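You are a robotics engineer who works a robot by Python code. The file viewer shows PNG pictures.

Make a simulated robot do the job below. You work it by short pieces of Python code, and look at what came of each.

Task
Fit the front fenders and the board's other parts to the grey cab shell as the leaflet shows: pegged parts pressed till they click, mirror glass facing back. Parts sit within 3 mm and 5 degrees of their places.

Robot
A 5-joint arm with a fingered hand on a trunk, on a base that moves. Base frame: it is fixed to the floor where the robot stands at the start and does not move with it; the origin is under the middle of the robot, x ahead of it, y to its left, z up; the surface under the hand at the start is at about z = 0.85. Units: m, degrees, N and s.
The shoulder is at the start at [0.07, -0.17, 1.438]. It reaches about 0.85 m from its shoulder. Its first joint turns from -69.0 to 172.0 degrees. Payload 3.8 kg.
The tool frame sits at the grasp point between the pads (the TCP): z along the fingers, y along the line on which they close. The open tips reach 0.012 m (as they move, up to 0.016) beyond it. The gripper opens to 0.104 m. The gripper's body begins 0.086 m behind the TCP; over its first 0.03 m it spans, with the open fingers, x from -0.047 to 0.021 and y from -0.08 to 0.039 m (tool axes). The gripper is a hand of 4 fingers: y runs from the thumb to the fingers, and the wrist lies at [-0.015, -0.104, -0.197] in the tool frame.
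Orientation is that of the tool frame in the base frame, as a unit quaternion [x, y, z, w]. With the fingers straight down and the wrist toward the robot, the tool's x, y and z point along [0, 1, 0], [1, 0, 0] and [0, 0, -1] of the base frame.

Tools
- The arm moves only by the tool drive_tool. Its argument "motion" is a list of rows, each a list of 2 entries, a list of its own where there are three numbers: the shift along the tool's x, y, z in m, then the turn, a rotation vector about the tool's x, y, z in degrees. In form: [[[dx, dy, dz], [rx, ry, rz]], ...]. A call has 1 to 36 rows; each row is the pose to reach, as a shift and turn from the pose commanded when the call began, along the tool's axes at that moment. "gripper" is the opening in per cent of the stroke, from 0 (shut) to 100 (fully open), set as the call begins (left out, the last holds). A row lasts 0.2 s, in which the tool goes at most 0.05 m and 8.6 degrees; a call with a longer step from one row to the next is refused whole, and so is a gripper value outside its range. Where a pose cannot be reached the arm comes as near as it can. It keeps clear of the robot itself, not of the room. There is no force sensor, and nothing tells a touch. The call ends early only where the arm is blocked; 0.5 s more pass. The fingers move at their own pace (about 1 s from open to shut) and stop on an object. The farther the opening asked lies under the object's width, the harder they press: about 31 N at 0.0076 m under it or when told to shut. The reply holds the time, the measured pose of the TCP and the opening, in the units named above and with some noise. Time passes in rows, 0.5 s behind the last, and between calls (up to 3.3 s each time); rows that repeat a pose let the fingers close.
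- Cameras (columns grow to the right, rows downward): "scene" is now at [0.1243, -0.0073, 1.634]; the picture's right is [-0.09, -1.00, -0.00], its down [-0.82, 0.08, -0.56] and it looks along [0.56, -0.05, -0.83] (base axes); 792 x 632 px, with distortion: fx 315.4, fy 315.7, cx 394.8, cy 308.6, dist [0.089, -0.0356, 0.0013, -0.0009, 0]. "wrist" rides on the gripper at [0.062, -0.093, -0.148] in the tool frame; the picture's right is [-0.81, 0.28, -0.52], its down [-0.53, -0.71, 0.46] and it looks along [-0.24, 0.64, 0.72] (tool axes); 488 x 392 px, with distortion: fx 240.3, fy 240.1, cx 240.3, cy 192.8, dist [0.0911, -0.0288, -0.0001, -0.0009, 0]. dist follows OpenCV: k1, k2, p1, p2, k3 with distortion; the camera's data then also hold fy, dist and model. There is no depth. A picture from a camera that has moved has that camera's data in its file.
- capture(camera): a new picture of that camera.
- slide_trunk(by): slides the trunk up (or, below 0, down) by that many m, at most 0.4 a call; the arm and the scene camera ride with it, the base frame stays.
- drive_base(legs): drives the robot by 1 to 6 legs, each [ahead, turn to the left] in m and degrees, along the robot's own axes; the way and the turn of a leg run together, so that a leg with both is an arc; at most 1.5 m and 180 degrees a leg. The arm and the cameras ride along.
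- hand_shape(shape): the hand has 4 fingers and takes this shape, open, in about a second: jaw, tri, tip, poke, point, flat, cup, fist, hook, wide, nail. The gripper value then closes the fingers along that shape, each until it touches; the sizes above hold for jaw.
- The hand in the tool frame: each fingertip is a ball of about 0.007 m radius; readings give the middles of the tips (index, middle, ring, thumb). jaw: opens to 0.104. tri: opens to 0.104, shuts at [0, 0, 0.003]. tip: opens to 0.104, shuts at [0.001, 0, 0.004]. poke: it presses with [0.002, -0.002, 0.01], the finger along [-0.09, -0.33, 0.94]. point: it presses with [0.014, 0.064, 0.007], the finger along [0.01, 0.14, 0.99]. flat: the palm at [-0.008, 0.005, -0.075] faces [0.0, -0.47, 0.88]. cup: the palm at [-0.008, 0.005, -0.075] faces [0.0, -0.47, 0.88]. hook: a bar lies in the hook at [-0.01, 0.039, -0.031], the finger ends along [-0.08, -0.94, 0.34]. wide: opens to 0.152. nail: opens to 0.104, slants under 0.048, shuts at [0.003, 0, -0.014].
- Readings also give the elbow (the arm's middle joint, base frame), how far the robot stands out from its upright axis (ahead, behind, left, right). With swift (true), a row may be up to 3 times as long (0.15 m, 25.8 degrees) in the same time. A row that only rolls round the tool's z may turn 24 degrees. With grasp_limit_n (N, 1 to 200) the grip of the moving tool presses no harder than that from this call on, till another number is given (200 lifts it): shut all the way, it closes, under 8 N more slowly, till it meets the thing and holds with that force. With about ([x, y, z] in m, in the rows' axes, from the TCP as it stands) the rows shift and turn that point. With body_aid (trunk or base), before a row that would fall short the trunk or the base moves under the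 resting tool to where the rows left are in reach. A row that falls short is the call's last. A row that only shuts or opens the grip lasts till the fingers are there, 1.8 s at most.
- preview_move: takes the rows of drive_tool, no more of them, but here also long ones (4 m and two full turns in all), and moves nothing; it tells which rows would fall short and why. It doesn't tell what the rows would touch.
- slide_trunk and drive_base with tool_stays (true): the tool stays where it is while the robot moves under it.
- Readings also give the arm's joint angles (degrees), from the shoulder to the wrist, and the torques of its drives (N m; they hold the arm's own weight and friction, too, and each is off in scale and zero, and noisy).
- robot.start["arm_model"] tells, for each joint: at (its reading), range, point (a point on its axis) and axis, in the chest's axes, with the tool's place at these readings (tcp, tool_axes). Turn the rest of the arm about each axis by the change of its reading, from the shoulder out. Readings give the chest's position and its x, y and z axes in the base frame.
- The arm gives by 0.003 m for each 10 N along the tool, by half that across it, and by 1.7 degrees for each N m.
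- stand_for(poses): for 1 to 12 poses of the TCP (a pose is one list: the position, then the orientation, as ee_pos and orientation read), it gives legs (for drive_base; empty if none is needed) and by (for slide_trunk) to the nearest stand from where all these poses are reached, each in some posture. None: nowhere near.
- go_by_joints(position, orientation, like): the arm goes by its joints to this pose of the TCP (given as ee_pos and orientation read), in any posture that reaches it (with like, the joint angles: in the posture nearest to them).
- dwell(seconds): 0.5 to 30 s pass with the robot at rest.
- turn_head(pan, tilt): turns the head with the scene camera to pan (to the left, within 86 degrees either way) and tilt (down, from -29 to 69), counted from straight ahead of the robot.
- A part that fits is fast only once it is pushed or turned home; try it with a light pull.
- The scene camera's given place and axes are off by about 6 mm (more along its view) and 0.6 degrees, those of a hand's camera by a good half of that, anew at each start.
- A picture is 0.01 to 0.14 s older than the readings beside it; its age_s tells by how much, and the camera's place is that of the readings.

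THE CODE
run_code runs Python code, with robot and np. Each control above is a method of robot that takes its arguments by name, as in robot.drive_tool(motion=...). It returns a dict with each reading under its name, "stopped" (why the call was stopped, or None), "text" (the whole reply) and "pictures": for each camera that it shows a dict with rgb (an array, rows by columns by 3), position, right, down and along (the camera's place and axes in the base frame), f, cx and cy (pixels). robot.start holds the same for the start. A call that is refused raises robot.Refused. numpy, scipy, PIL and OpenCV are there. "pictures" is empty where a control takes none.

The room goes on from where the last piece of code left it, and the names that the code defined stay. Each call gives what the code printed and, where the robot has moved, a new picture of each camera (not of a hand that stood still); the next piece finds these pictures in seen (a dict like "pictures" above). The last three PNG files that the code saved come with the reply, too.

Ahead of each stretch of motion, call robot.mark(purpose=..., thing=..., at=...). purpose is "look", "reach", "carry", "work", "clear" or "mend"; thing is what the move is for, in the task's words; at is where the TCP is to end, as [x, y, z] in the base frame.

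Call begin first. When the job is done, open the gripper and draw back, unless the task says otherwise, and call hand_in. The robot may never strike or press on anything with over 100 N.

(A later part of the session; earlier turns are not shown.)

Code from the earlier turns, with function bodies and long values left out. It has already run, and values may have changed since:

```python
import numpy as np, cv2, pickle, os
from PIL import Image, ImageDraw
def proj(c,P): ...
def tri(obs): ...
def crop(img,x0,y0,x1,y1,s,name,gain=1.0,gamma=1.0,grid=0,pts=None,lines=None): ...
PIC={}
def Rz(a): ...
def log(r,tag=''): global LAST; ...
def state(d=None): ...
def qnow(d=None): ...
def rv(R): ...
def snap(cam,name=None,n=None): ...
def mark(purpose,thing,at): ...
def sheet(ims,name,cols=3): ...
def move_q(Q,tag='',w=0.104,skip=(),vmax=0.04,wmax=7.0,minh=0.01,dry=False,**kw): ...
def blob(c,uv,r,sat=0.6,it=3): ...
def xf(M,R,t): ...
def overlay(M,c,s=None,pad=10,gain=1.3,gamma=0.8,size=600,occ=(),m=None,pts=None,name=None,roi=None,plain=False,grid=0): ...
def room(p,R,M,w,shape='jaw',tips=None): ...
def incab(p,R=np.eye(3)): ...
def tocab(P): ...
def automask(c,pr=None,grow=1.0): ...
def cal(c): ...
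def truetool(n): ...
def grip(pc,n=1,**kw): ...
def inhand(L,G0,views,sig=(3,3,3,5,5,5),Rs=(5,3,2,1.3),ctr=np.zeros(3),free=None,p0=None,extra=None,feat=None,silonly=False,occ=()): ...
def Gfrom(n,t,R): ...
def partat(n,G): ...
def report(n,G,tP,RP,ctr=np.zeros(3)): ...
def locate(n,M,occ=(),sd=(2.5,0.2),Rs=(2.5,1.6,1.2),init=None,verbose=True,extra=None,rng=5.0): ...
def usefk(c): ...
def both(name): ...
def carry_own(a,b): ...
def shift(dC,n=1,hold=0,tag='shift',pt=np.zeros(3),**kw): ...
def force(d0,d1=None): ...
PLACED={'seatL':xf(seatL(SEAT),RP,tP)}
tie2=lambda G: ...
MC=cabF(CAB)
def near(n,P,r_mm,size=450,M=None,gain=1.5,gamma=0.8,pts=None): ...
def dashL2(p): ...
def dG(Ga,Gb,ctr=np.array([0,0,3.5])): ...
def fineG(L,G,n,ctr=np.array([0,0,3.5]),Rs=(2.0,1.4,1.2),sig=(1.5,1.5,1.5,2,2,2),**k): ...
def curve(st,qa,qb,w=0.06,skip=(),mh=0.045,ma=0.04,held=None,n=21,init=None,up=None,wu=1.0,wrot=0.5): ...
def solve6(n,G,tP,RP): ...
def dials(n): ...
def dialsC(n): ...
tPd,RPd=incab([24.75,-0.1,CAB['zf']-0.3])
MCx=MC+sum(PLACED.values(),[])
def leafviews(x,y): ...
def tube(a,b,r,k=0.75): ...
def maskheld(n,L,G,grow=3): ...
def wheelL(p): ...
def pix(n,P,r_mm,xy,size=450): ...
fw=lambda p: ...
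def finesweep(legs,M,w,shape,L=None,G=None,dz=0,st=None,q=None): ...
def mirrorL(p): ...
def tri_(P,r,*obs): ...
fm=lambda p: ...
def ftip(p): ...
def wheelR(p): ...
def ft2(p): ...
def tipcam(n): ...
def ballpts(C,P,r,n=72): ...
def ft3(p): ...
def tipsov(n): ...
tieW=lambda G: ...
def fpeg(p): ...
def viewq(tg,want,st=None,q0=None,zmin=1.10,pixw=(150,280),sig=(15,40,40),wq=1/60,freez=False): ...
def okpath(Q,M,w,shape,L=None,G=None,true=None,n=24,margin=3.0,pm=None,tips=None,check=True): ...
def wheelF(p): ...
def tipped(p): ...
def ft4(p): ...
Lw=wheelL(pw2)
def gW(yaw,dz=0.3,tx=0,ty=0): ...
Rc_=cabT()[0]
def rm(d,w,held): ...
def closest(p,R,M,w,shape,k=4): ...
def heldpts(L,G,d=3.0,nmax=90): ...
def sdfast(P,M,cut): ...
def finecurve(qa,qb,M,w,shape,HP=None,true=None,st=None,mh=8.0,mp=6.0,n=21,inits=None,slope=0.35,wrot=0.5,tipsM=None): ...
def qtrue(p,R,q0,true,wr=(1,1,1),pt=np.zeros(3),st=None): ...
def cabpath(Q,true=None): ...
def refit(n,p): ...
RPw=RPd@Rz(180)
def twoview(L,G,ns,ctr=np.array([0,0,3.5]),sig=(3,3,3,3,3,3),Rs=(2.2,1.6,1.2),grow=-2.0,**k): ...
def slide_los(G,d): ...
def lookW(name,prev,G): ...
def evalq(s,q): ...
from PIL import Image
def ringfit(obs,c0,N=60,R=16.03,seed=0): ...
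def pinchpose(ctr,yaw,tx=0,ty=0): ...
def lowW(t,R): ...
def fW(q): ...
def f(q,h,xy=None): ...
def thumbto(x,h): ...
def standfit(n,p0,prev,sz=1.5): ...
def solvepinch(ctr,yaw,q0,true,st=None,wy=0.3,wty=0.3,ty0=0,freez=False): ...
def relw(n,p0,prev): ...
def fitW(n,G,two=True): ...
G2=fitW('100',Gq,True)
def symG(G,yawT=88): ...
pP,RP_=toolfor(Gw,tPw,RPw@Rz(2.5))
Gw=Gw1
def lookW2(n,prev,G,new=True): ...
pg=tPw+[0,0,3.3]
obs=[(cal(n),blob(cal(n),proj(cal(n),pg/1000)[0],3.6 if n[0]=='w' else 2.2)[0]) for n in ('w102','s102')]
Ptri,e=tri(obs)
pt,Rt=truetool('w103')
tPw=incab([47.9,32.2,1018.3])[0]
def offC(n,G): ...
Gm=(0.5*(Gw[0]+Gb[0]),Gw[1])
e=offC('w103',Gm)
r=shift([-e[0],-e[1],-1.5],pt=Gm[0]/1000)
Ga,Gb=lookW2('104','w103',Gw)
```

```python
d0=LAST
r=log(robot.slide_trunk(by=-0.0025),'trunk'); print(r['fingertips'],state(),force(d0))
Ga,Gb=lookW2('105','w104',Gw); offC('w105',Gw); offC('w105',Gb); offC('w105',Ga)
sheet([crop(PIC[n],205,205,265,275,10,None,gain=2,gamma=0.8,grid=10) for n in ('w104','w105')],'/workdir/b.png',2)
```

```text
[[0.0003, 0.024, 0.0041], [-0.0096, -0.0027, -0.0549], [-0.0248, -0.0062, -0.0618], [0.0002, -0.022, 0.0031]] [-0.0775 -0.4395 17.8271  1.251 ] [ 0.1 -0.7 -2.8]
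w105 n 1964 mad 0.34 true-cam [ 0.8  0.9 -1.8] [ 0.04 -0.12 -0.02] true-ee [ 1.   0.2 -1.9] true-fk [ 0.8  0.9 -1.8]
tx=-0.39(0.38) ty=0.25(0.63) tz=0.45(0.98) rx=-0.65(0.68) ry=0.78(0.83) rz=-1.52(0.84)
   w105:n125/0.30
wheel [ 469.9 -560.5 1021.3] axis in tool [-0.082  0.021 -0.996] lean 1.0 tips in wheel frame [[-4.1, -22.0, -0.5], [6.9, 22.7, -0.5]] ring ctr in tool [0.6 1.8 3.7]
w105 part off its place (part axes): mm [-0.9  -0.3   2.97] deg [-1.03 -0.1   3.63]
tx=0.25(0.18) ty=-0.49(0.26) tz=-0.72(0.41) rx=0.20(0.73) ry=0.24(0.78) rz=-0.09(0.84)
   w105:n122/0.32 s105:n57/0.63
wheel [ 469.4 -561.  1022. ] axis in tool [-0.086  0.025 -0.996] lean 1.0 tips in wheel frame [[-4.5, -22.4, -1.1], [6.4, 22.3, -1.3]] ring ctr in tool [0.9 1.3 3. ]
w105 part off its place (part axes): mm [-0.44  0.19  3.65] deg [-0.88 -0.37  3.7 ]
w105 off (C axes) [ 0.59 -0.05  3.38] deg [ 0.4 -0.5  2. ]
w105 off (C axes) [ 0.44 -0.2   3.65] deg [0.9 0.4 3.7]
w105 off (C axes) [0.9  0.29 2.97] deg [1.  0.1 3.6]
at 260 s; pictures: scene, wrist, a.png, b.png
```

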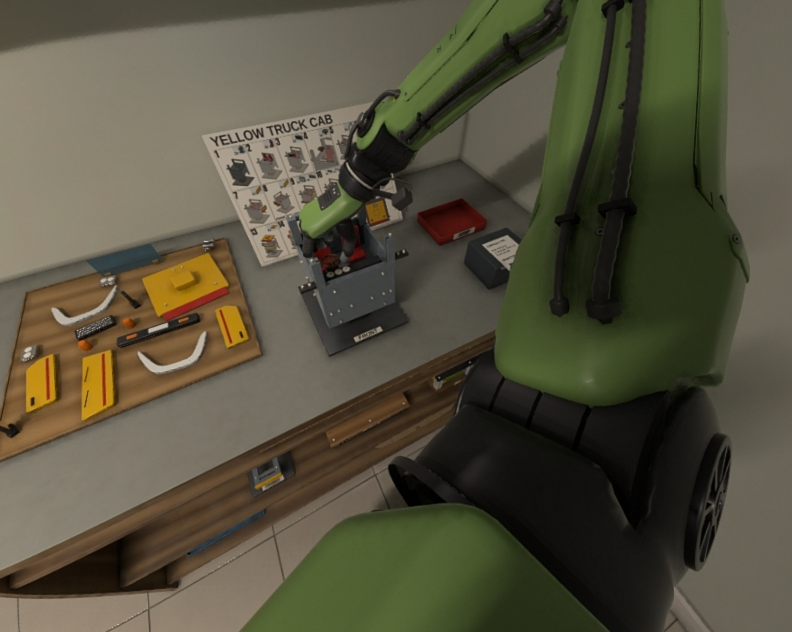

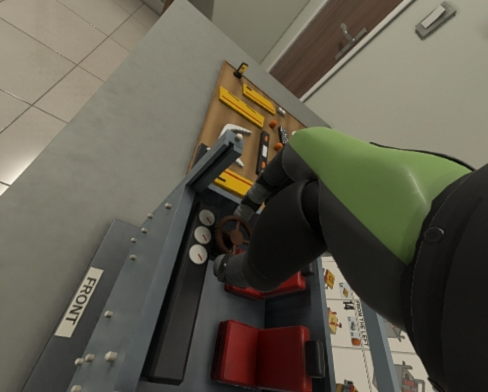

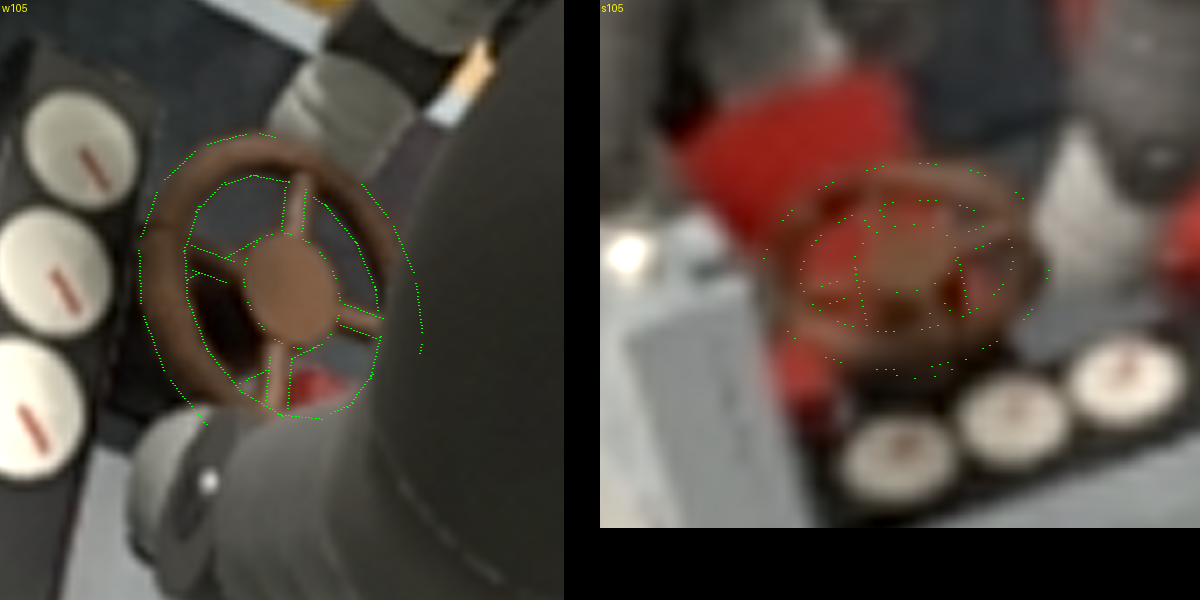

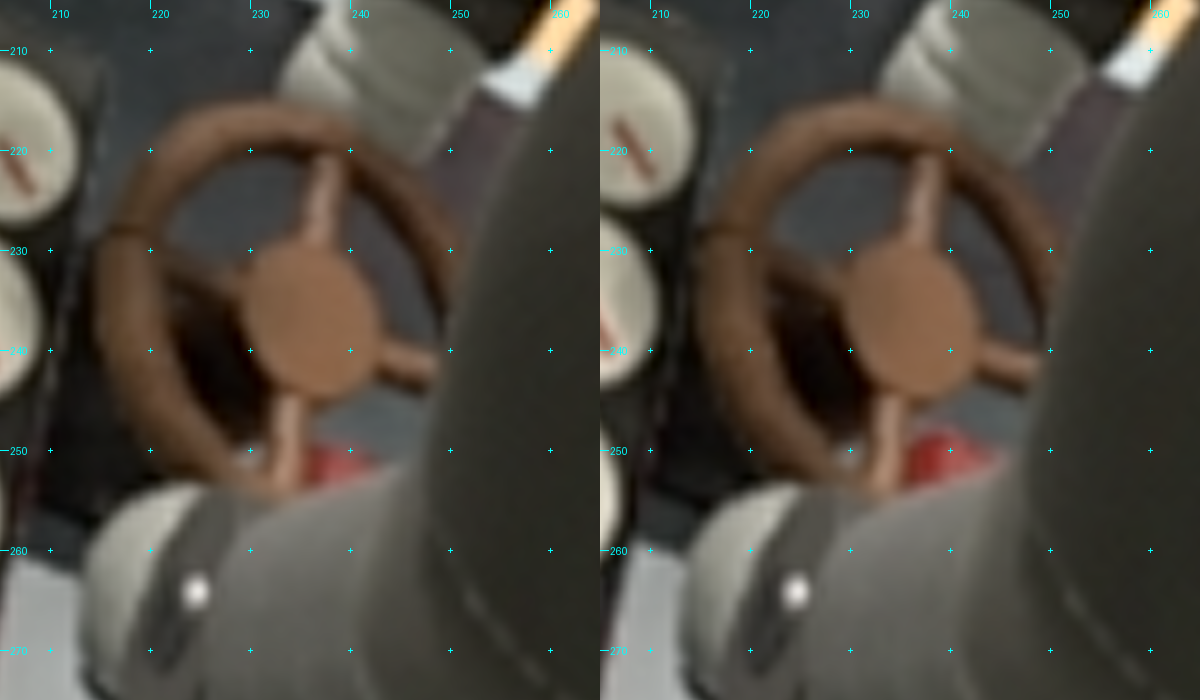

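```python
r=log(robot.slide_trunk(by=-0.0018),'trunk'); print(r['fingertips'],state(),force(d0))
Ga,Gb=lookW2('106','w105',Gw); offC('w106',Gw); offC('w106',Gb); offC('w106',Ga)
sheet([crop(PIC[n],205,205,265,275,10,None,gain=2,gamma=0.8,grid=10) for n in ('w105','w106')],'/workdir/b.png',2)
pt,Rt=truetool('w106'); print(room(pt*1000,Rt,MCx,33,'tip',LAST['fingertips']),room(pt*1000,Rt,MCx,43,'tip'))
```

```text
[[0.0003, 0.024, 0.0041], [-0.0096, -0.0027, -0.0549], [-0.0248, -0.0062, -0.0618], [0.0002, -0.022, 0.0031]] [-0.0768 -0.4386 17.8271  1.2485] [ 1.7  4.2 -1.9]
w106 n 1953 mad 0.36 true-cam [-0.1  0.1 -1.4] [ 0.07 -0.16 -0.03] true-ee [ 0.5  0.8 -2.2] true-fk [-0.1  0.1 -1.4]
tx=-0.35(0.42) ty=0.57(0.69) tz=0.58(1.07) rx=0.02(0.81) ry=0.38(1.03) rz=-1.09(0.90)
   w106:n116/0.41
wheel [ 470.1 -560.4 1019.4] axis in tool [-0.076  0.032 -0.997] lean 0.3 tips in wheel frame [[-3.8, -21.7, -0.2], [6.7, 23.1, -0.6]] ring ctr in tool [0.7 2.1 3.8]
w106 part off its place (part axes): mm [-1.14 -0.44  1.1 ] deg [-0.33  0.12  3.12]
tx=0.37(0.19) ty=-0.77(0.25) tz=-1.09(0.40) rx=-0.15(0.72) ry=0.92(0.88) rz=-0.48(0.81)
   w106:n121/0.39 s106:n55/0.48
wheel [ 469.3 -561.  1020.4] axis in tool [-0.091  0.03  -0.995] lean 1.0 tips in wheel frame [[-4.7, -22.3, -1.2], [6.2, 22.4, -1.6]] ring ctr in tool [1.1 1.3 2.8]
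w106 part off its place (part axes): mm [-0.33  0.21  2.13] deg [-0.62 -0.73  3.65]
w106 off (C axes) [ 0.73 -0.07  1.63] deg [ 0.4 -0.5  2. ]
w106 off (C axes) [ 0.33 -0.22  2.13] deg [0.6 0.7 3.7]
w106 off (C axes) [1.14 0.42 1.1 ] deg [ 0.3 -0.1  3.1]
{'index': 8.2, 'middle': 29.3, 'ring': 34.7, 'thumb': 3.7, 'palm': 29.9, 'wrist': 59.3, 'cam': 83.4} {'index': 4.5, 'middle': 29.3, 'ring': 34.7, 'thumb': 3.0, 'palm': 29.9, 'wrist': 59.3, 'cam': 83.4}
at 260 s; pictures: scene, wrist, a.png, b.png
```

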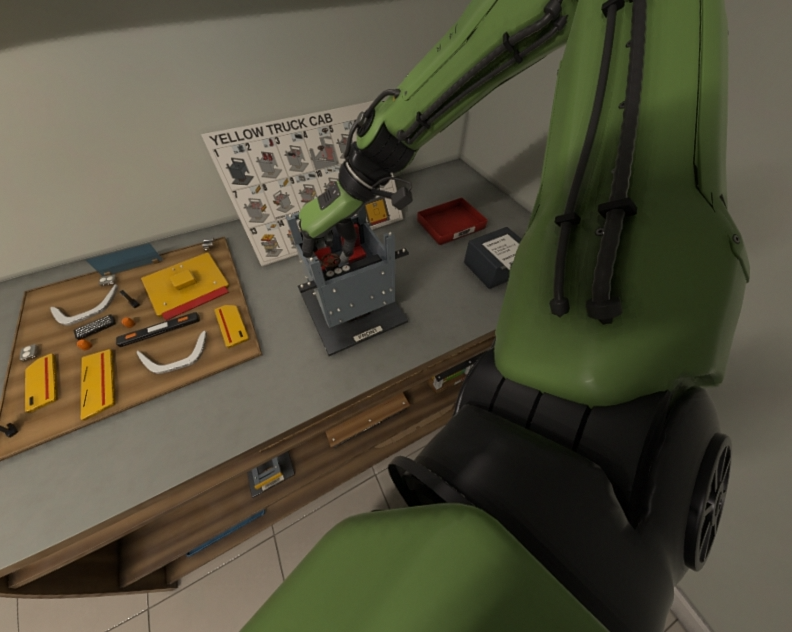

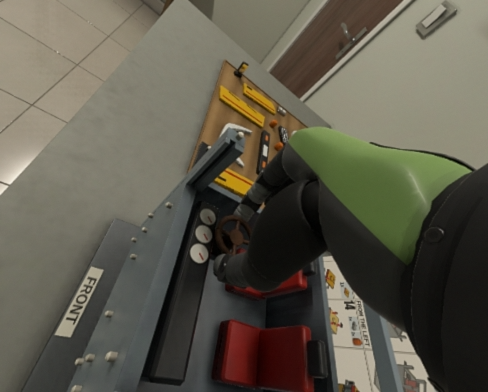

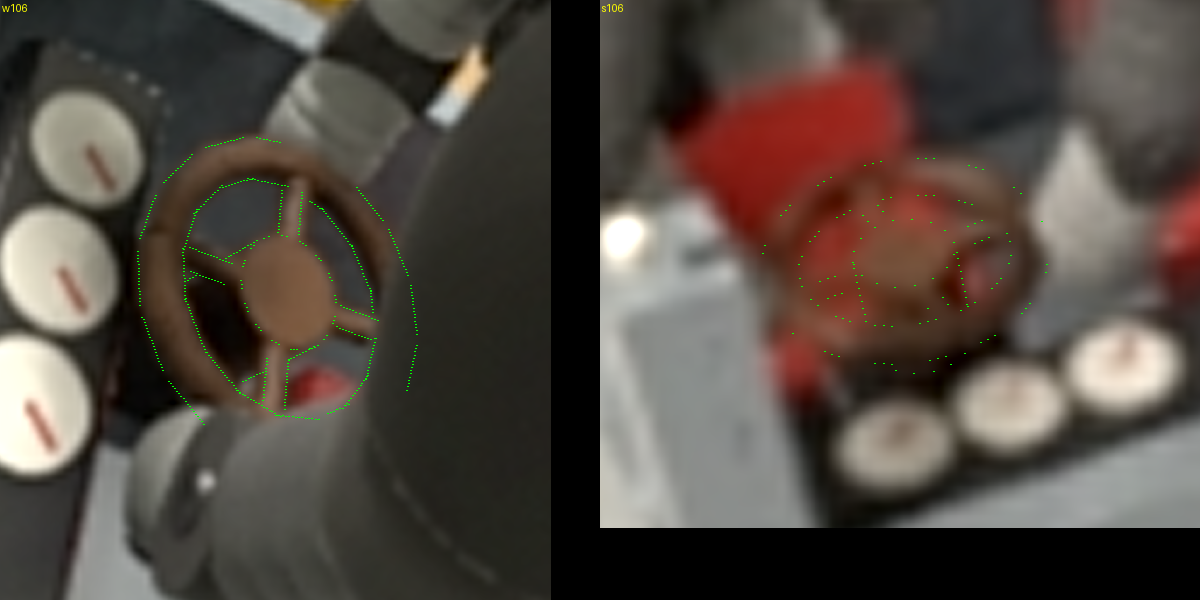

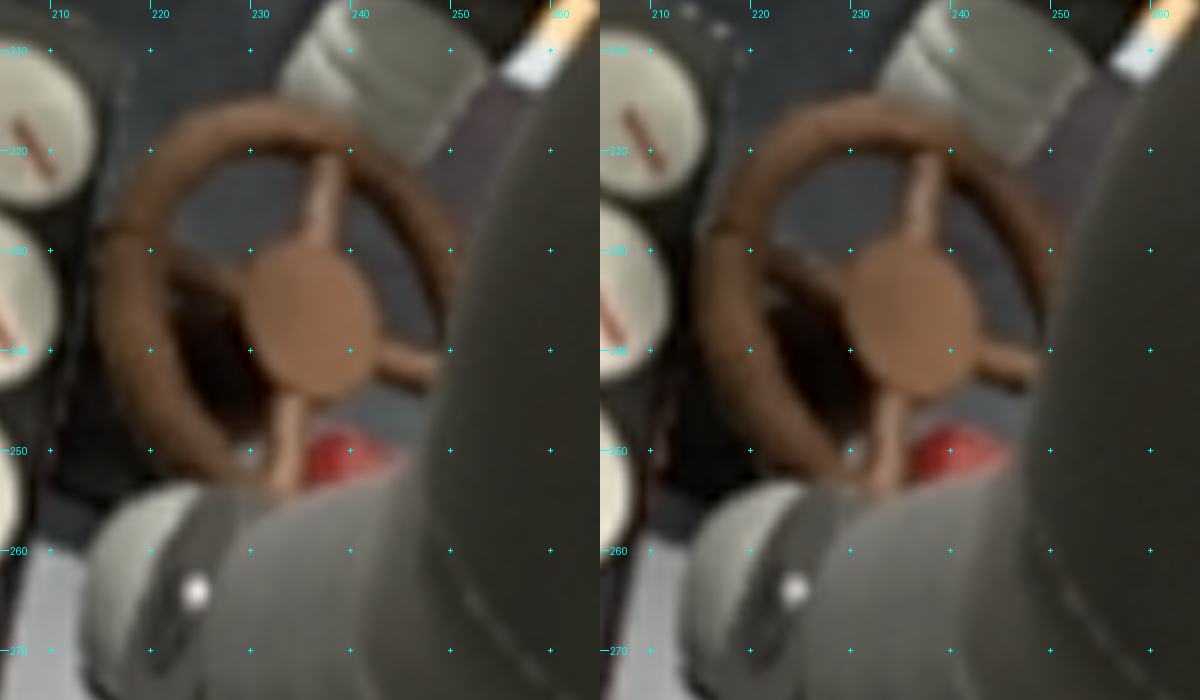

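```python
mark('work','steering wheel',tPw/1000+[0,0,0.025])
r=grip(41)
r=log(robot.slide_trunk(by=0.0135),'trunk'); print(r['fingertips'],state())
r=grip(0,grasp_limit_n=12)
both('107')
def wheelnow(n,prev,p0=None):
    w,s='w'+n,'s'+n; PIC[w]['own']=carry_own(prev,w)
    G=Gfrom(w,tPw+[0,0,1.0],RPw@Rz(3)); maskheld(w,Lw,G); locate(w,MCx,init=carry_own(prev,w),rng=4)
    G=Gfrom(w,tPw+[0,0,1.0],RPw@Rz(3)); maskheld(s,Lw,G,grow=2); locate(s,MCx,init=None,rng=3,verbose=False)
    G=fitW(n,G,True); offC(w,G); print('tips',(tipsov(w)[[0,3]]-tPw).round(1).tolist()); return G
G_=wheelnow('107','w106')
```

```text
grip None 0.0415 [[0.0007, 0.0278, 0.0038], [-0.0094, -0.0041, -0.0483], [-0.0257, -0.0067, -0.0559], [0.0001, -0.0287, 0.0034]]
[[0.0007, 0.0278, 0.0038], [-0.0094, -0.0041, -0.0483], [-0.0257, -0.0067, -0.0559], [0.0001, -0.0287, 0.0034]] [-0.0777 -0.4393 17.8271  1.2623]
grip None 0.0 [[0.0012, 0.0, 0.0034], [-0.0096, -0.0043, -0.0493], [-0.0244, -0.0071, -0.0566], [-0.0016, -0.0099, 0.0034]]
w107 n 1983 mad 0.34 true-cam [ 1.6  0.2 -2.2] [ 0.03 -0.14 -0.08] true-ee [ 0.5  0.5 -2.1] true-fk [ 1.6  0.2 -2.2]
tx=-0.58(0.21) ty=0.94(0.32) tz=-0.38(0.57) rx=0.27(0.96) ry=-0.62(1.76) rz=-2.89(1.38)
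   w107:n75/0.33 s107:n45/0.66
wheel [ 469.9 -560.1 1019.8] axis in tool [-0.063  0.047 -0.997] lean 0.9 tips in wheel frame [[2.4, 2.5, 13.1], [2.4, 12.7, 12.8]] ring ctr in tool [ 2.1  2.5 17.2]
w107 off (C axes) [0.86 0.66 1.46] deg [-0.6 -0.6  5.8]
tips [[-1.6, -1.7, 28.5], [-0.7, -12.0, 28.3]]
at 265 s; pictures: scene, wrist, a.png
```

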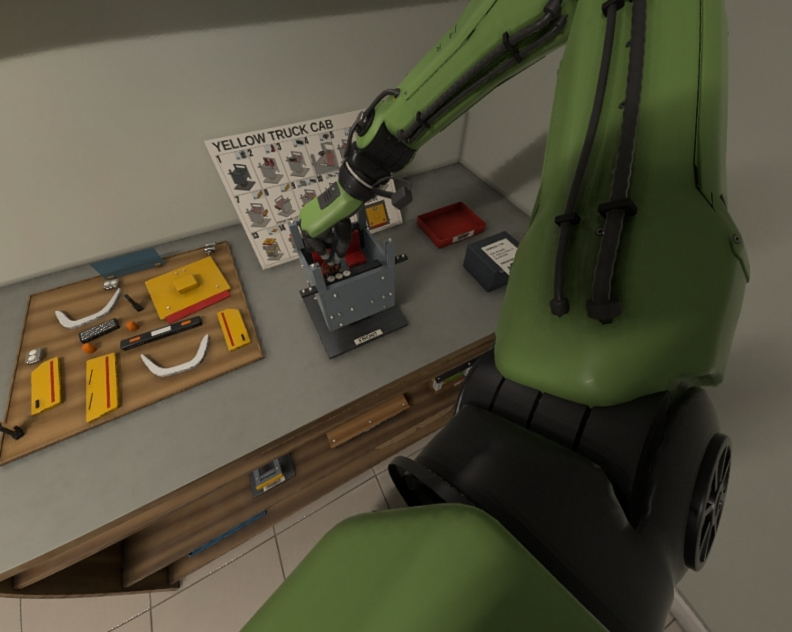

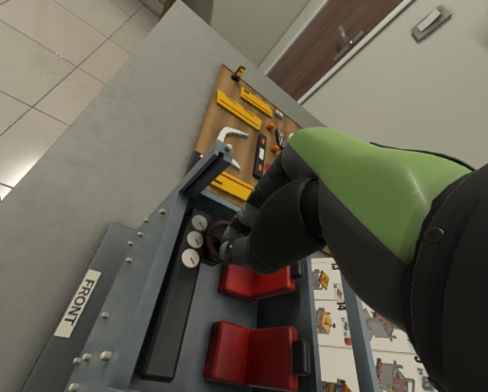

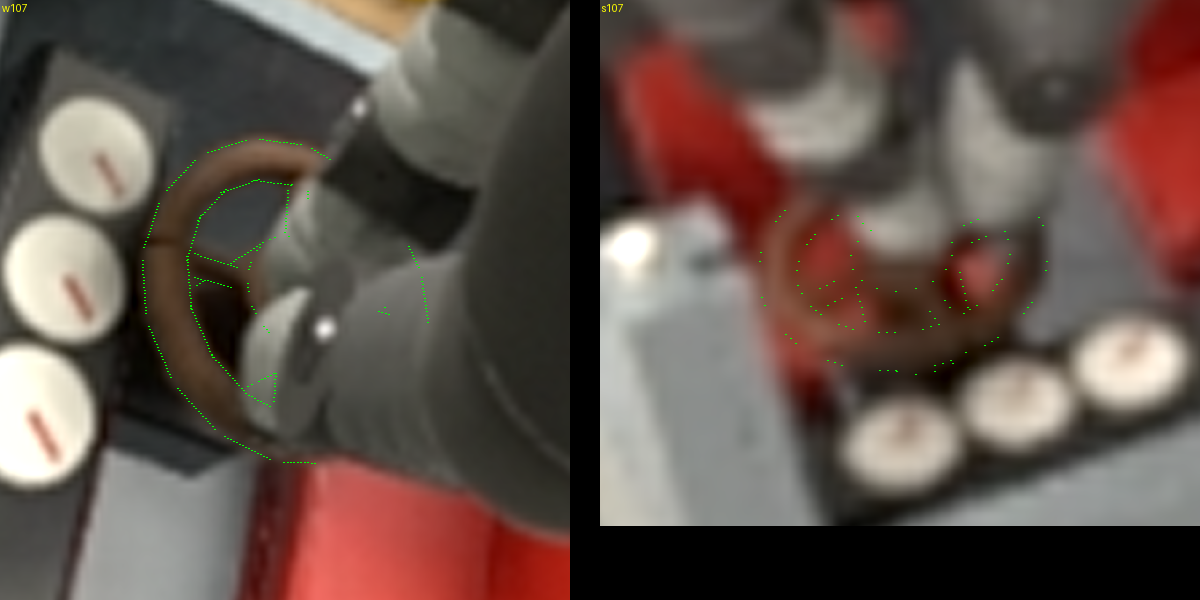

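```python
def polar(n,ctr,zr,name=None):
    c=cal(n); a=np.radians(np.arange(0,360,0.5)); r=np.arange(0,22,0.1)
    P=ctr+np.stack([r[:,None]*np.cos(a),r[:,None]*np.sin(a),np.full((len(r),len(a)),zr)],-1)@Rc_.T
    uv=proj(c,P.reshape(-1,3)/1000).reshape(len(r),len(a),2).astype(np.float32); return cv2.remap(c['rgb'].astype(np.float32),uv[...,0],uv[...,1],cv2.INTER_CUBIC)
ims=[]
for n,G in (('w104',Gw),('w106',Gw),('w107',G_)):
    t,R=partat(n,G); c=cal(n); g=np.arange(-22,22,0.08); X,Y=np.meshgrid(g,g)
    P=t+np.stack([Y,X,np.full_like(X,14.2)],-1)@Rc_.T; uv=proj(c,P.reshape(-1,3)/1000).reshape(len(g),len(g),2).astype(np.float32)
    I=cv2.remap(c['rgb'].astype(np.float32),uv[...,0],uv[...,1],cv2.INTER_CUBIC); im=Image.fromarray((np.clip(I*2.2/255,0,1)**0.8*255).astype(np.uint8)); d_=ImageDraw.Draw(im); m=len(g)//2
    for k in range(0,len(g),8): d_.point((k,m),fill=(0,255,0)); d_.point((m,k),fill=(0,255,0))
    ims.append(im)
sheet(ims,'/workdir/a.png',3)
```

```text
at 265 s; pictures: a.png
```

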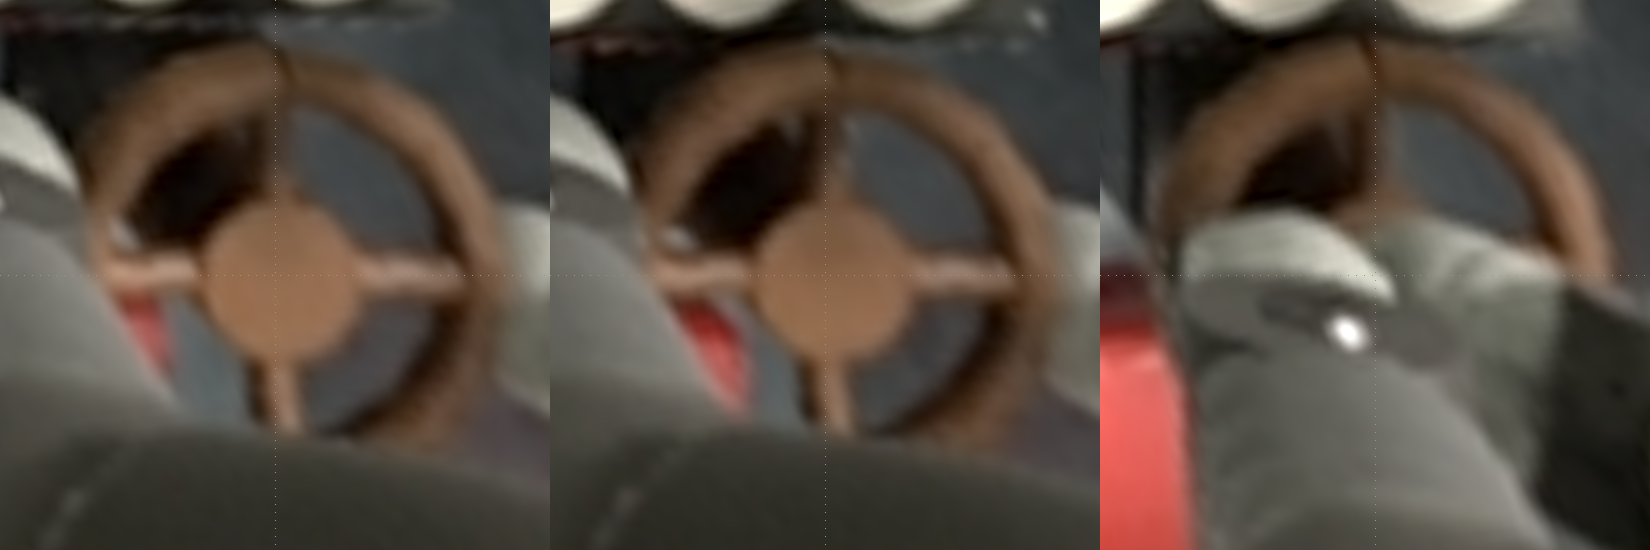

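```python
r=shift([1.5,6.3,-2.5]); d0=LAST; print(r['fingertips'])
both('108'); G_=wheelnow('108','w107')
```

```text
shift asked [ 1.5  6.3 -2.5] went [ 2.1  8.  -2.9] w 0.0 None tq [10.58  5.16 -2.51 -0.07  0.12]
[[0.0012, 0.0, 0.0034], [-0.009, -0.0037, -0.0513], [-0.0251, -0.006, -0.0601], [-0.0012, -0.0093, 0.0039]]
w108 n 1895 mad 0.36 true-cam [ 0.6 -0.2 -1.8] [ 0.02 -0.15 -0.03] true-ee [ 0.6 -0.  -2.1] true-fk [ 0.6 -0.2 -1.8]
tx=-0.03(0.22) ty=-0.17(0.27) tz=0.38(0.53) rx=0.23(1.04) ry=2.23(1.39) rz=2.71(1.30)
   w108:n94/0.32 s108:n37/0.54
wheel [ 468.5 -560.8 1018.9] axis in tool [-0.152  0.007 -0.988] lean 2.3 tips in wheel frame [[0.9, -6.1, 11.2], [0.3, 3.5, 11.1]] ring ctr in tool [ 2.6 -5.7 15.3]
w108 off (C axes) [-0.49 -0.04  0.63] deg [0.6 2.2 0.3]
tips [[-0.4, 5.8, 25.9], [0.1, -3.8, 25.5]]
at 266 s; pictures: scene, wrist, a.png
```

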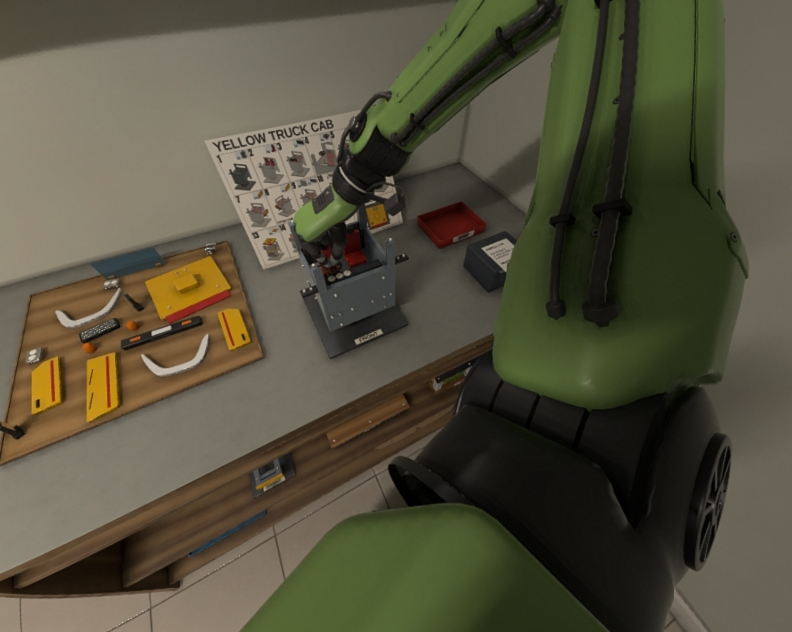

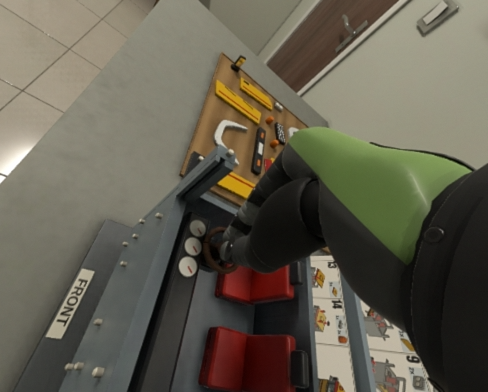

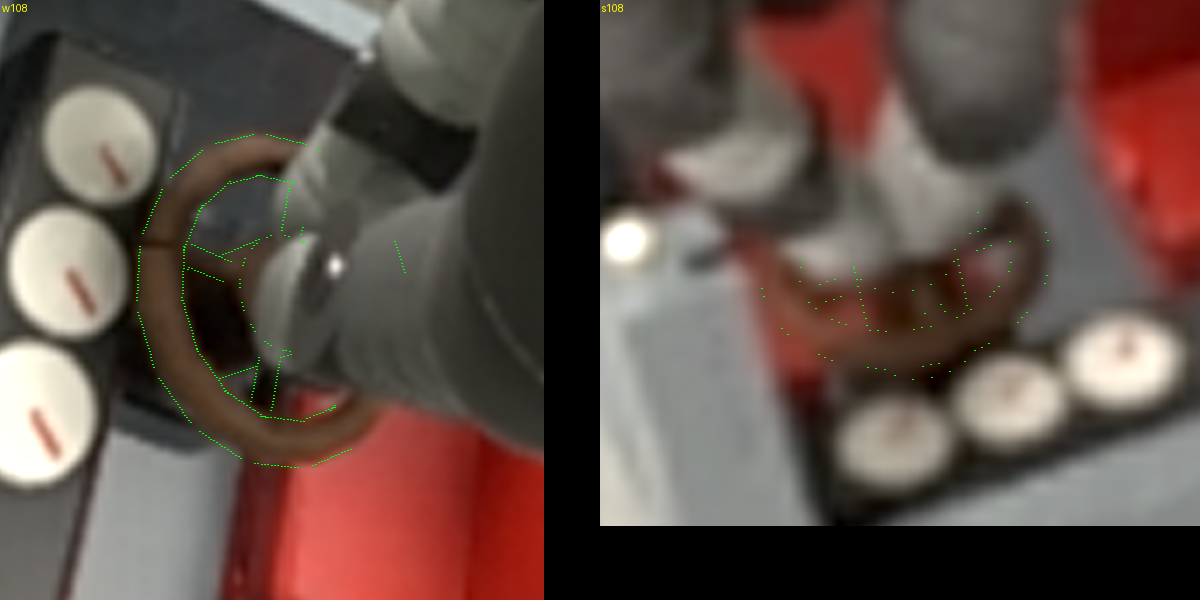

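```python
r=log(robot.slide_trunk(by=-0.0075),'trunk'); print(r['fingertips'],state(),r['stopped'],force(d0))
both('109'); G_=wheelnow('109','w108')
```

```text
[[0.0012, 0.0, 0.0034], [-0.0085, -0.0044, -0.0531], [-0.0251, -0.006, -0.0601], [-0.0017, -0.01, 0.0033]] [-0.0822 -0.4387 17.8098  1.2525] None [  1.2  -1.3 -14.2]
w109 n 1917 mad 0.35 true-cam [ 2.3  0.3 -0. ] [ 0.05 -0.19 -0.06] true-ee [ 0.6  0.2 -1. ] true-fk [ 2.3  0.3 -0. ]
tx=0.15(0.22) ty=-0.32(0.26) tz=0.31(0.52) rx=0.19(1.08) ry=2.71(1.34) rz=2.75(1.54)
   w109:n93/0.33 s109:n31/0.43
wheel [ 468.2 -560.9 1019. ] axis in tool [-0.167  0.004 -0.986] lean 2.7 tips in wheel frame [[1.2, -7.5, 10.8], [0.4, 2.8, 11.3]] ring ctr in tool [ 2.1 -7.1 15. ]
w109 off (C axes) [-0.82 -0.11  0.69] deg [0.8 2.6 0.3]
tips [[-0.8, 7.1, 25.5], [-0.0, -3.3, 25.9]]
at 267 s; pictures: scene, wrist, a.png
```

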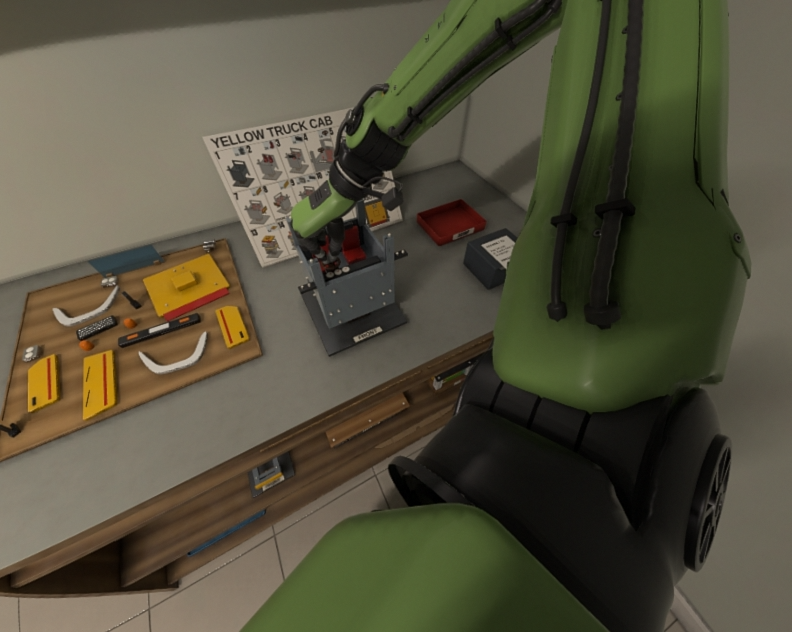

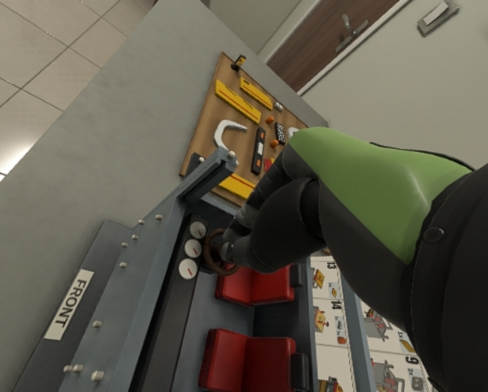

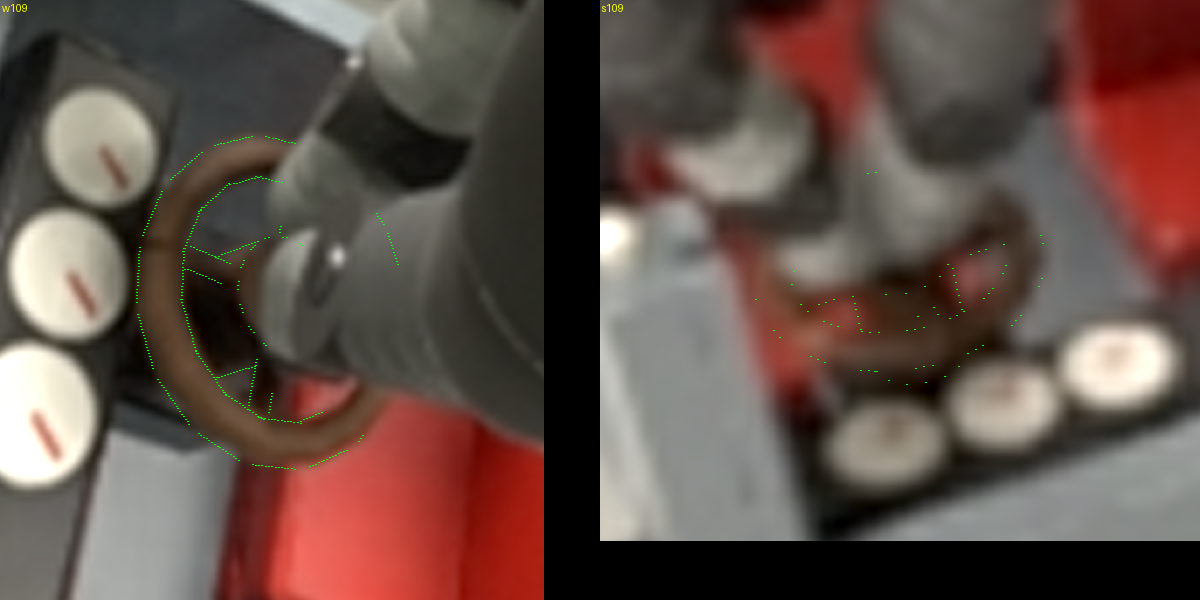

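```python
r=log(robot.slide_trunk(by=0.0105),'trunk'); print(state(),force(d0))
r=grip(41)
both('110'); G_=wheelnow('110','w108')
```

```text
[-0.0783 -0.4388 17.8431  1.2633] [-3.4 -7.1  4.7]
grip None 0.043 [[0.0, 0.0283, 0.0036], [-0.0083, -0.0044, -0.048], [-0.0252, -0.0073, -0.0559], [0.0, -0.0298, 0.0033]]
w110 n 1919 mad 0.35 true-cam [ 0.8  0.1 -1.6] [ 0.01 -0.1  -0.03] true-ee [ 0.9 -0.1 -1.2] true-fk [ 0.8  0.1 -1.6]
tx=-0.24(0.18) ty=-0.10(0.24) tz=0.33(0.43) rx=-1.26(0.70) ry=2.31(0.77) rz=-2.81(0.81)
   w110:n139/0.39 s110:n57/0.50
wheel [ 468.7 -560.6 1019. ] axis in tool [-0.153 -0.002 -0.988] lean 2.5 tips in wheel frame [[-9.3, -32.3, 13.8], [7.7, 23.3, 14.2]] ring ctr in tool [ 3.3 -5.2 17.9]
w110 off (C axes) [-0.25  0.17  0.71] deg [1.4 2.  6. ]
tips [[7.0, 32.5, 28.9], [-4.7, -24.4, 28.4]]
at 272 s; pictures: scene, wrist, a.png
```

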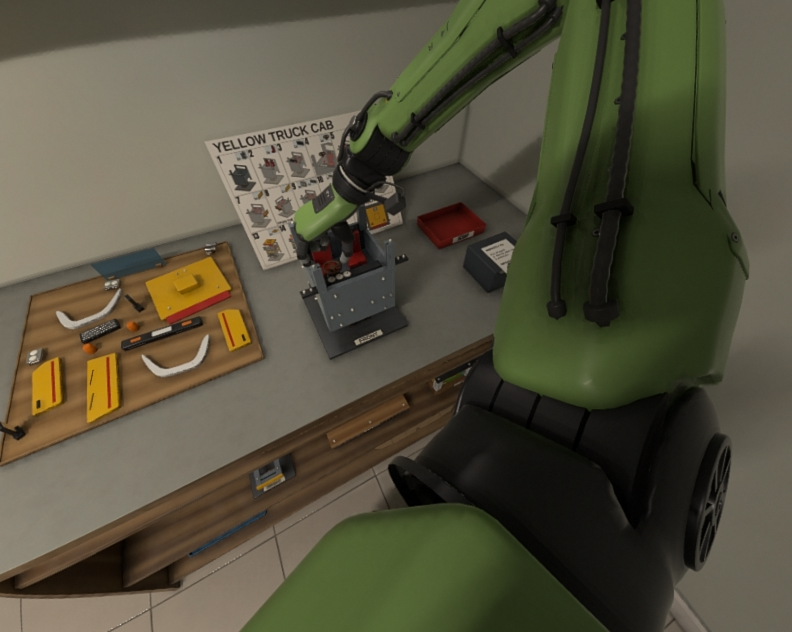

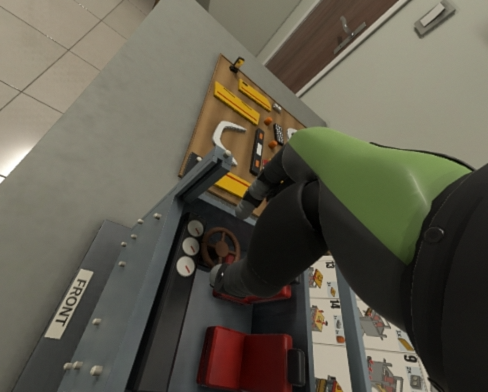

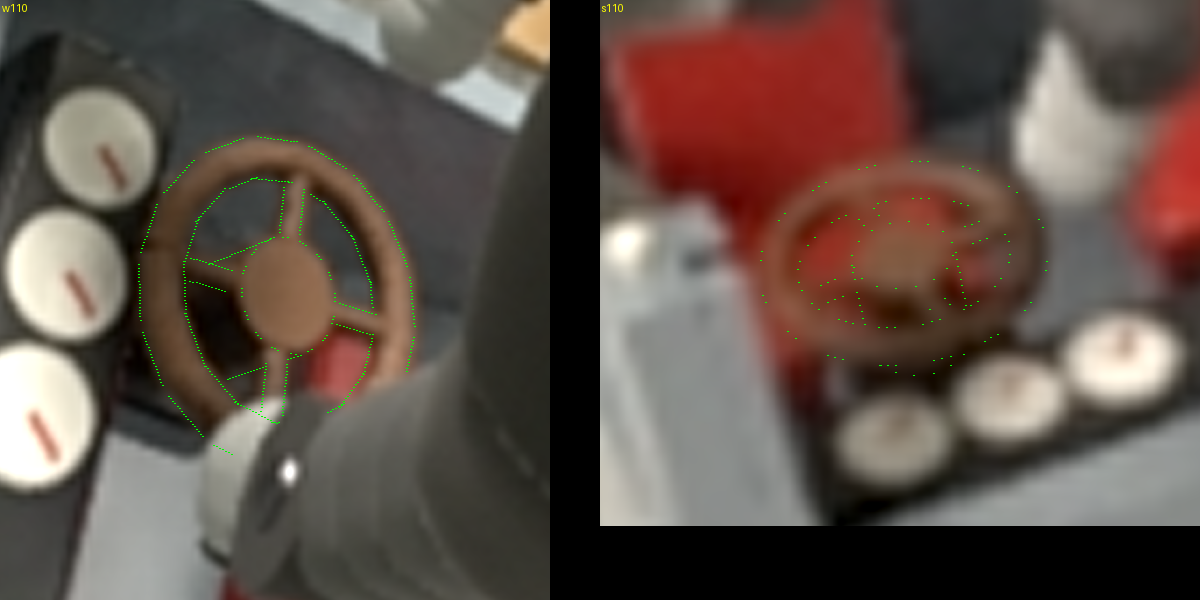

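```python
def rectW(n,t,z=14.2,gain=2.2,half=22,st=0.06):
    c=cal(n); g=np.arange(-half,half,st); X,Y=np.meshgrid(g,g)
    P=t+np.stack([Y,X,np.full_like(X,z)],-1)@Rc_.T; uv=proj(c,P.reshape(-1,3)/1000).reshape(len(g),len(g),2).astype(np.float32)
    I=cv2.remap(c['rgb'].astype(np.float32),uv[...,0],uv[...,1],cv2.INTER_CUBIC); im=Image.fromarray((np.clip(I*gain/255,0,1)**0.8*255).astype(np.uint8)); d_=ImageDraw.Draw(im); m=len(g)//2
    for k in range(0,len(g),8): d_.point((k,m),fill=(0,255,0)); d_.point((m,k),fill=(0,255,0))
    return im
w=snap('wrist','w110b',n=30); usefk(w); automask(w); w['own']=PIC['w110']['own'].copy()
for k in ('position','right','down','along'): w[k]=PIC['w110'][k]
t,R=partat('w110',G_)
sheet([rectW('w110b',t,13.9),overlay(PLACED['dash'],'w110b',size=733,gain=2.5)],'/workdir/a.png',2)
Ld=xf(xf(PLACED['dash'],np.eye(3),-tPd),RPd.T,np.zeros(3))
for n in ('w102','w110'):
    G0=Gfrom(n,tPd,RPd); automask(PIC[n])
    if n=='w110': maskheld(n,Lw,G_,grow=2)
    else: maskheld(n,Lw,Gw,grow=2)
    Gd=inhand(Ld,G0,[n],ctr=G0[0],occ=MC,Rs=(2,1.4,1.1)); report(n,Gd,tPd,RPd)
```

```text
tx=0.05(0.50) ty=-0.21(0.26) tz=-0.23(0.28) rx=-0.07(0.28) ry=0.39(0.58) rz=-0.30(0.11)
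   w102:n390/0.33
w102 part off its place (part axes): mm [-0.1  -0.2   0.22] deg [0.11 0.37 0.32]
tx=-1.53(0.73) ty=-0.25(0.36) tz=-0.53(0.63) rx=0.05(0.28) ry=-1.64(0.82) rz=0.13(0.15)
   w110:n321/0.37
w110 part off its place (part axes): mm [ 1.38 -0.53  0.69] deg [-0.35 -1.6  -0.15]
at 272 s; pictures: a.png
```

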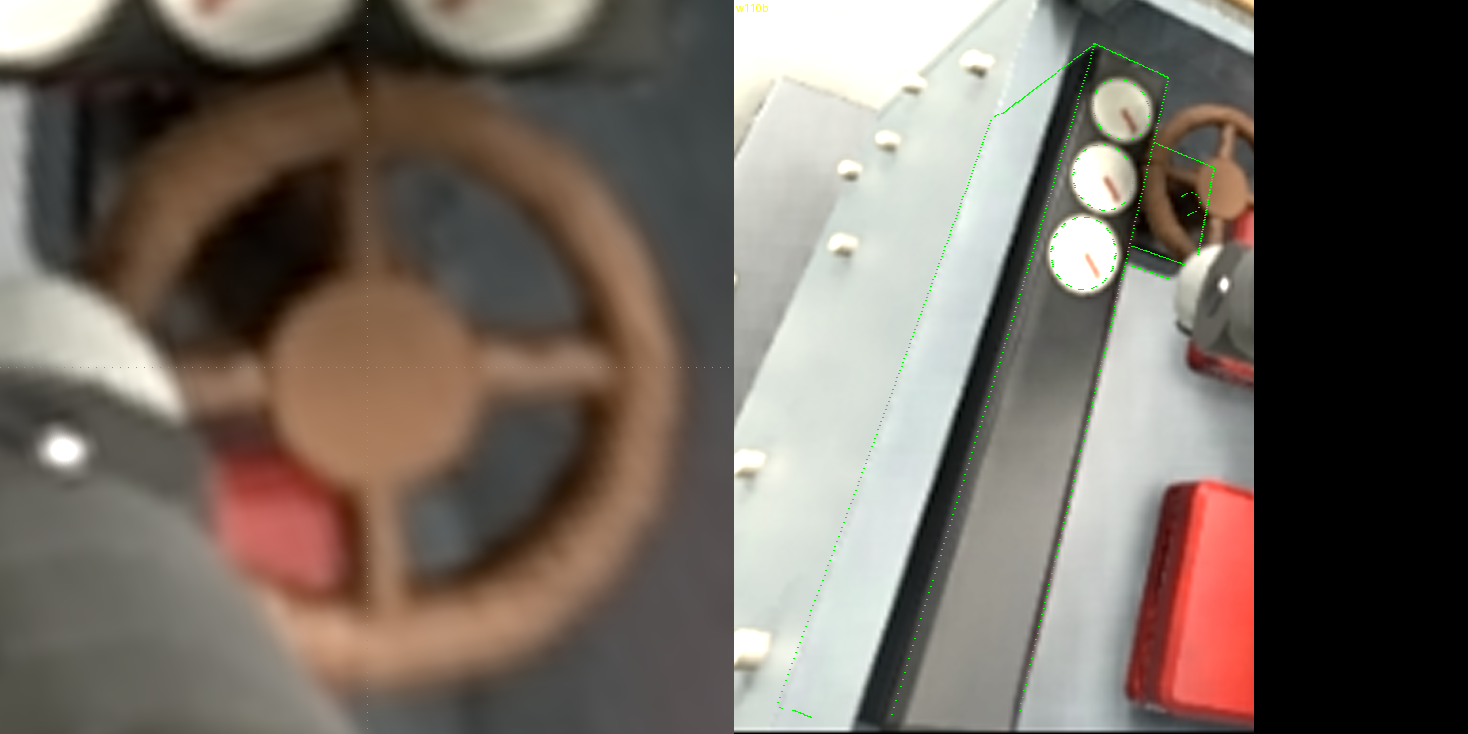

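```python
true=truetool('w110'); ctr=tPw+[0.2,0,13.9+0.8]
for yaw in (78.2,80,100.6):
    q=solvepinch(ctr,yaw,qnow(),true,wy=3,wty=0.1); p,R=solvepinch.pose; print(yaw,q.round(1),solvepinch.ang,room(p,R,MCx,41,'tip'),room(p,R,MCx,33,'tip'))
```

```text
78.2 [-34.8 131.4 109.9  20.2  83.2] [-0.   0.7 -7. ] {'index': 3.6, 'middle': 28.3, 'ring': 36.0, 'thumb': 3.6, 'palm': 26.8, 'wrist': 61.6, 'cam': 86.4} {'index': 6.8, 'middle': 28.3, 'ring': 36.0, 'thumb': 4.2, 'palm': 26.8, 'wrist': 61.6, 'cam': 86.4}
80 [-34.7 131.1 110.2  20.1  80.9] [-0.   0.7 -8.2] {'index': 3.4, 'middle': 28.4, 'ring': 36.3, 'thumb': 4.2, 'palm': 24.9, 'wrist': 61.3, 'cam': 85.5} {'index': 6.6, 'middle': 28.4, 'ring': 36.3, 'thumb': 4.8, 'palm': 24.9, 'wrist': 61.3, 'cam': 85.5}
100.6 [-32.9 125.4 112.2  21.8  53. ] [ -0.    0.7 -23.1] {'index': -6.8, 'middle': 5.6, 'ring': 26.6, 'thumb': 12.8, 'palm': 15.6, 'wrist': 49.8, 'cam': 64.0} {'index': -6.2, 'middle': 5.6, 'ring': 26.6, 'thumb': 12.0, 'palm': 15.6, 'wrist': 49.8, 'cam': 64.0}
at 272 s; pictures: none, as the robot has not moved
```

```python
qe=solvepinch(ctr,78.2,qnow(),true,wy=3,wty=0.1); pe,Re=solvepinch.pose
qv=solvepinch(ctr+[0,0,9],78.2,qe,true,wy=3,wty=0.1)
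MWp=xf(Lw,RPw,tPw)
okpath([qv,qe],MCx+MWp,42,'tip',true=true,margin=1.5)
mark('work','steering wheel',pe/1000)
r=move_q([qv,qe],'to ring',w=0.042,skip=('cab',),vmax=0.008); print(r['fingertips'])
both('111'); G_=wheelnow('111','w110')
```

```text
room {'index': (3.1, 1.0), 'middle': (22.9, 1.0), 'thumb': (3.5, 1.0)} qm 14.4
4 rows {'hand': 0.175, 'at': 0.99, 'arm': 0.099, 'self': 0.251, 'qm': 14.4} every row is in reach
t 273.0 stop None | st [-0.0775 -0.4391 17.8271  1.2611] q [-34.9 131.3 109.7  20.4  83.5] 
  tcp [ 0.4712 -0.5621  1.0378] y [0.2087 0.9779 0.0125] z [ 0.1146 -0.0118 -0.9933] w 0.043 tip
[[0.0, 0.0283, 0.0036], [-0.0083, -0.0044, -0.048], [-0.0252, -0.0073, -0.0559], [0.0, -0.0298, 0.0033]]
w111 n 1915 mad 0.33 true-cam [ 0.5  0.5 -0.1] [ 0.06 -0.13 -0.01] true-ee [-0.3  0.5 -1.5] true-fk [ 0.5  0.5 -0.1]
tx=-0.18(0.21) ty=0.23(0.29) tz=0.68(0.46) rx=-0.75(0.58) ry=0.37(0.70) rz=-1.49(0.90)
   w111:n141/0.36 s111:n56/0.58
wheel [ 469.3 -560.5 1018.6] axis in tool [-0.123  0.004 -0.992] lean 0.7 tips in wheel frame [[-8.2, -26.6, -0.4], [7.9, 29.2, -0.3]] ring ctr in tool [2.2 0.6 3.6]
w111 off (C axes) [0.25 0.33 0.35] deg [0.6 0.2 4.6]
tips [[6.6, 27.3, 14.2], [-5.5, -29.5, 13.7]]
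at 273 s; pictures: scene, wrist, a.png
```

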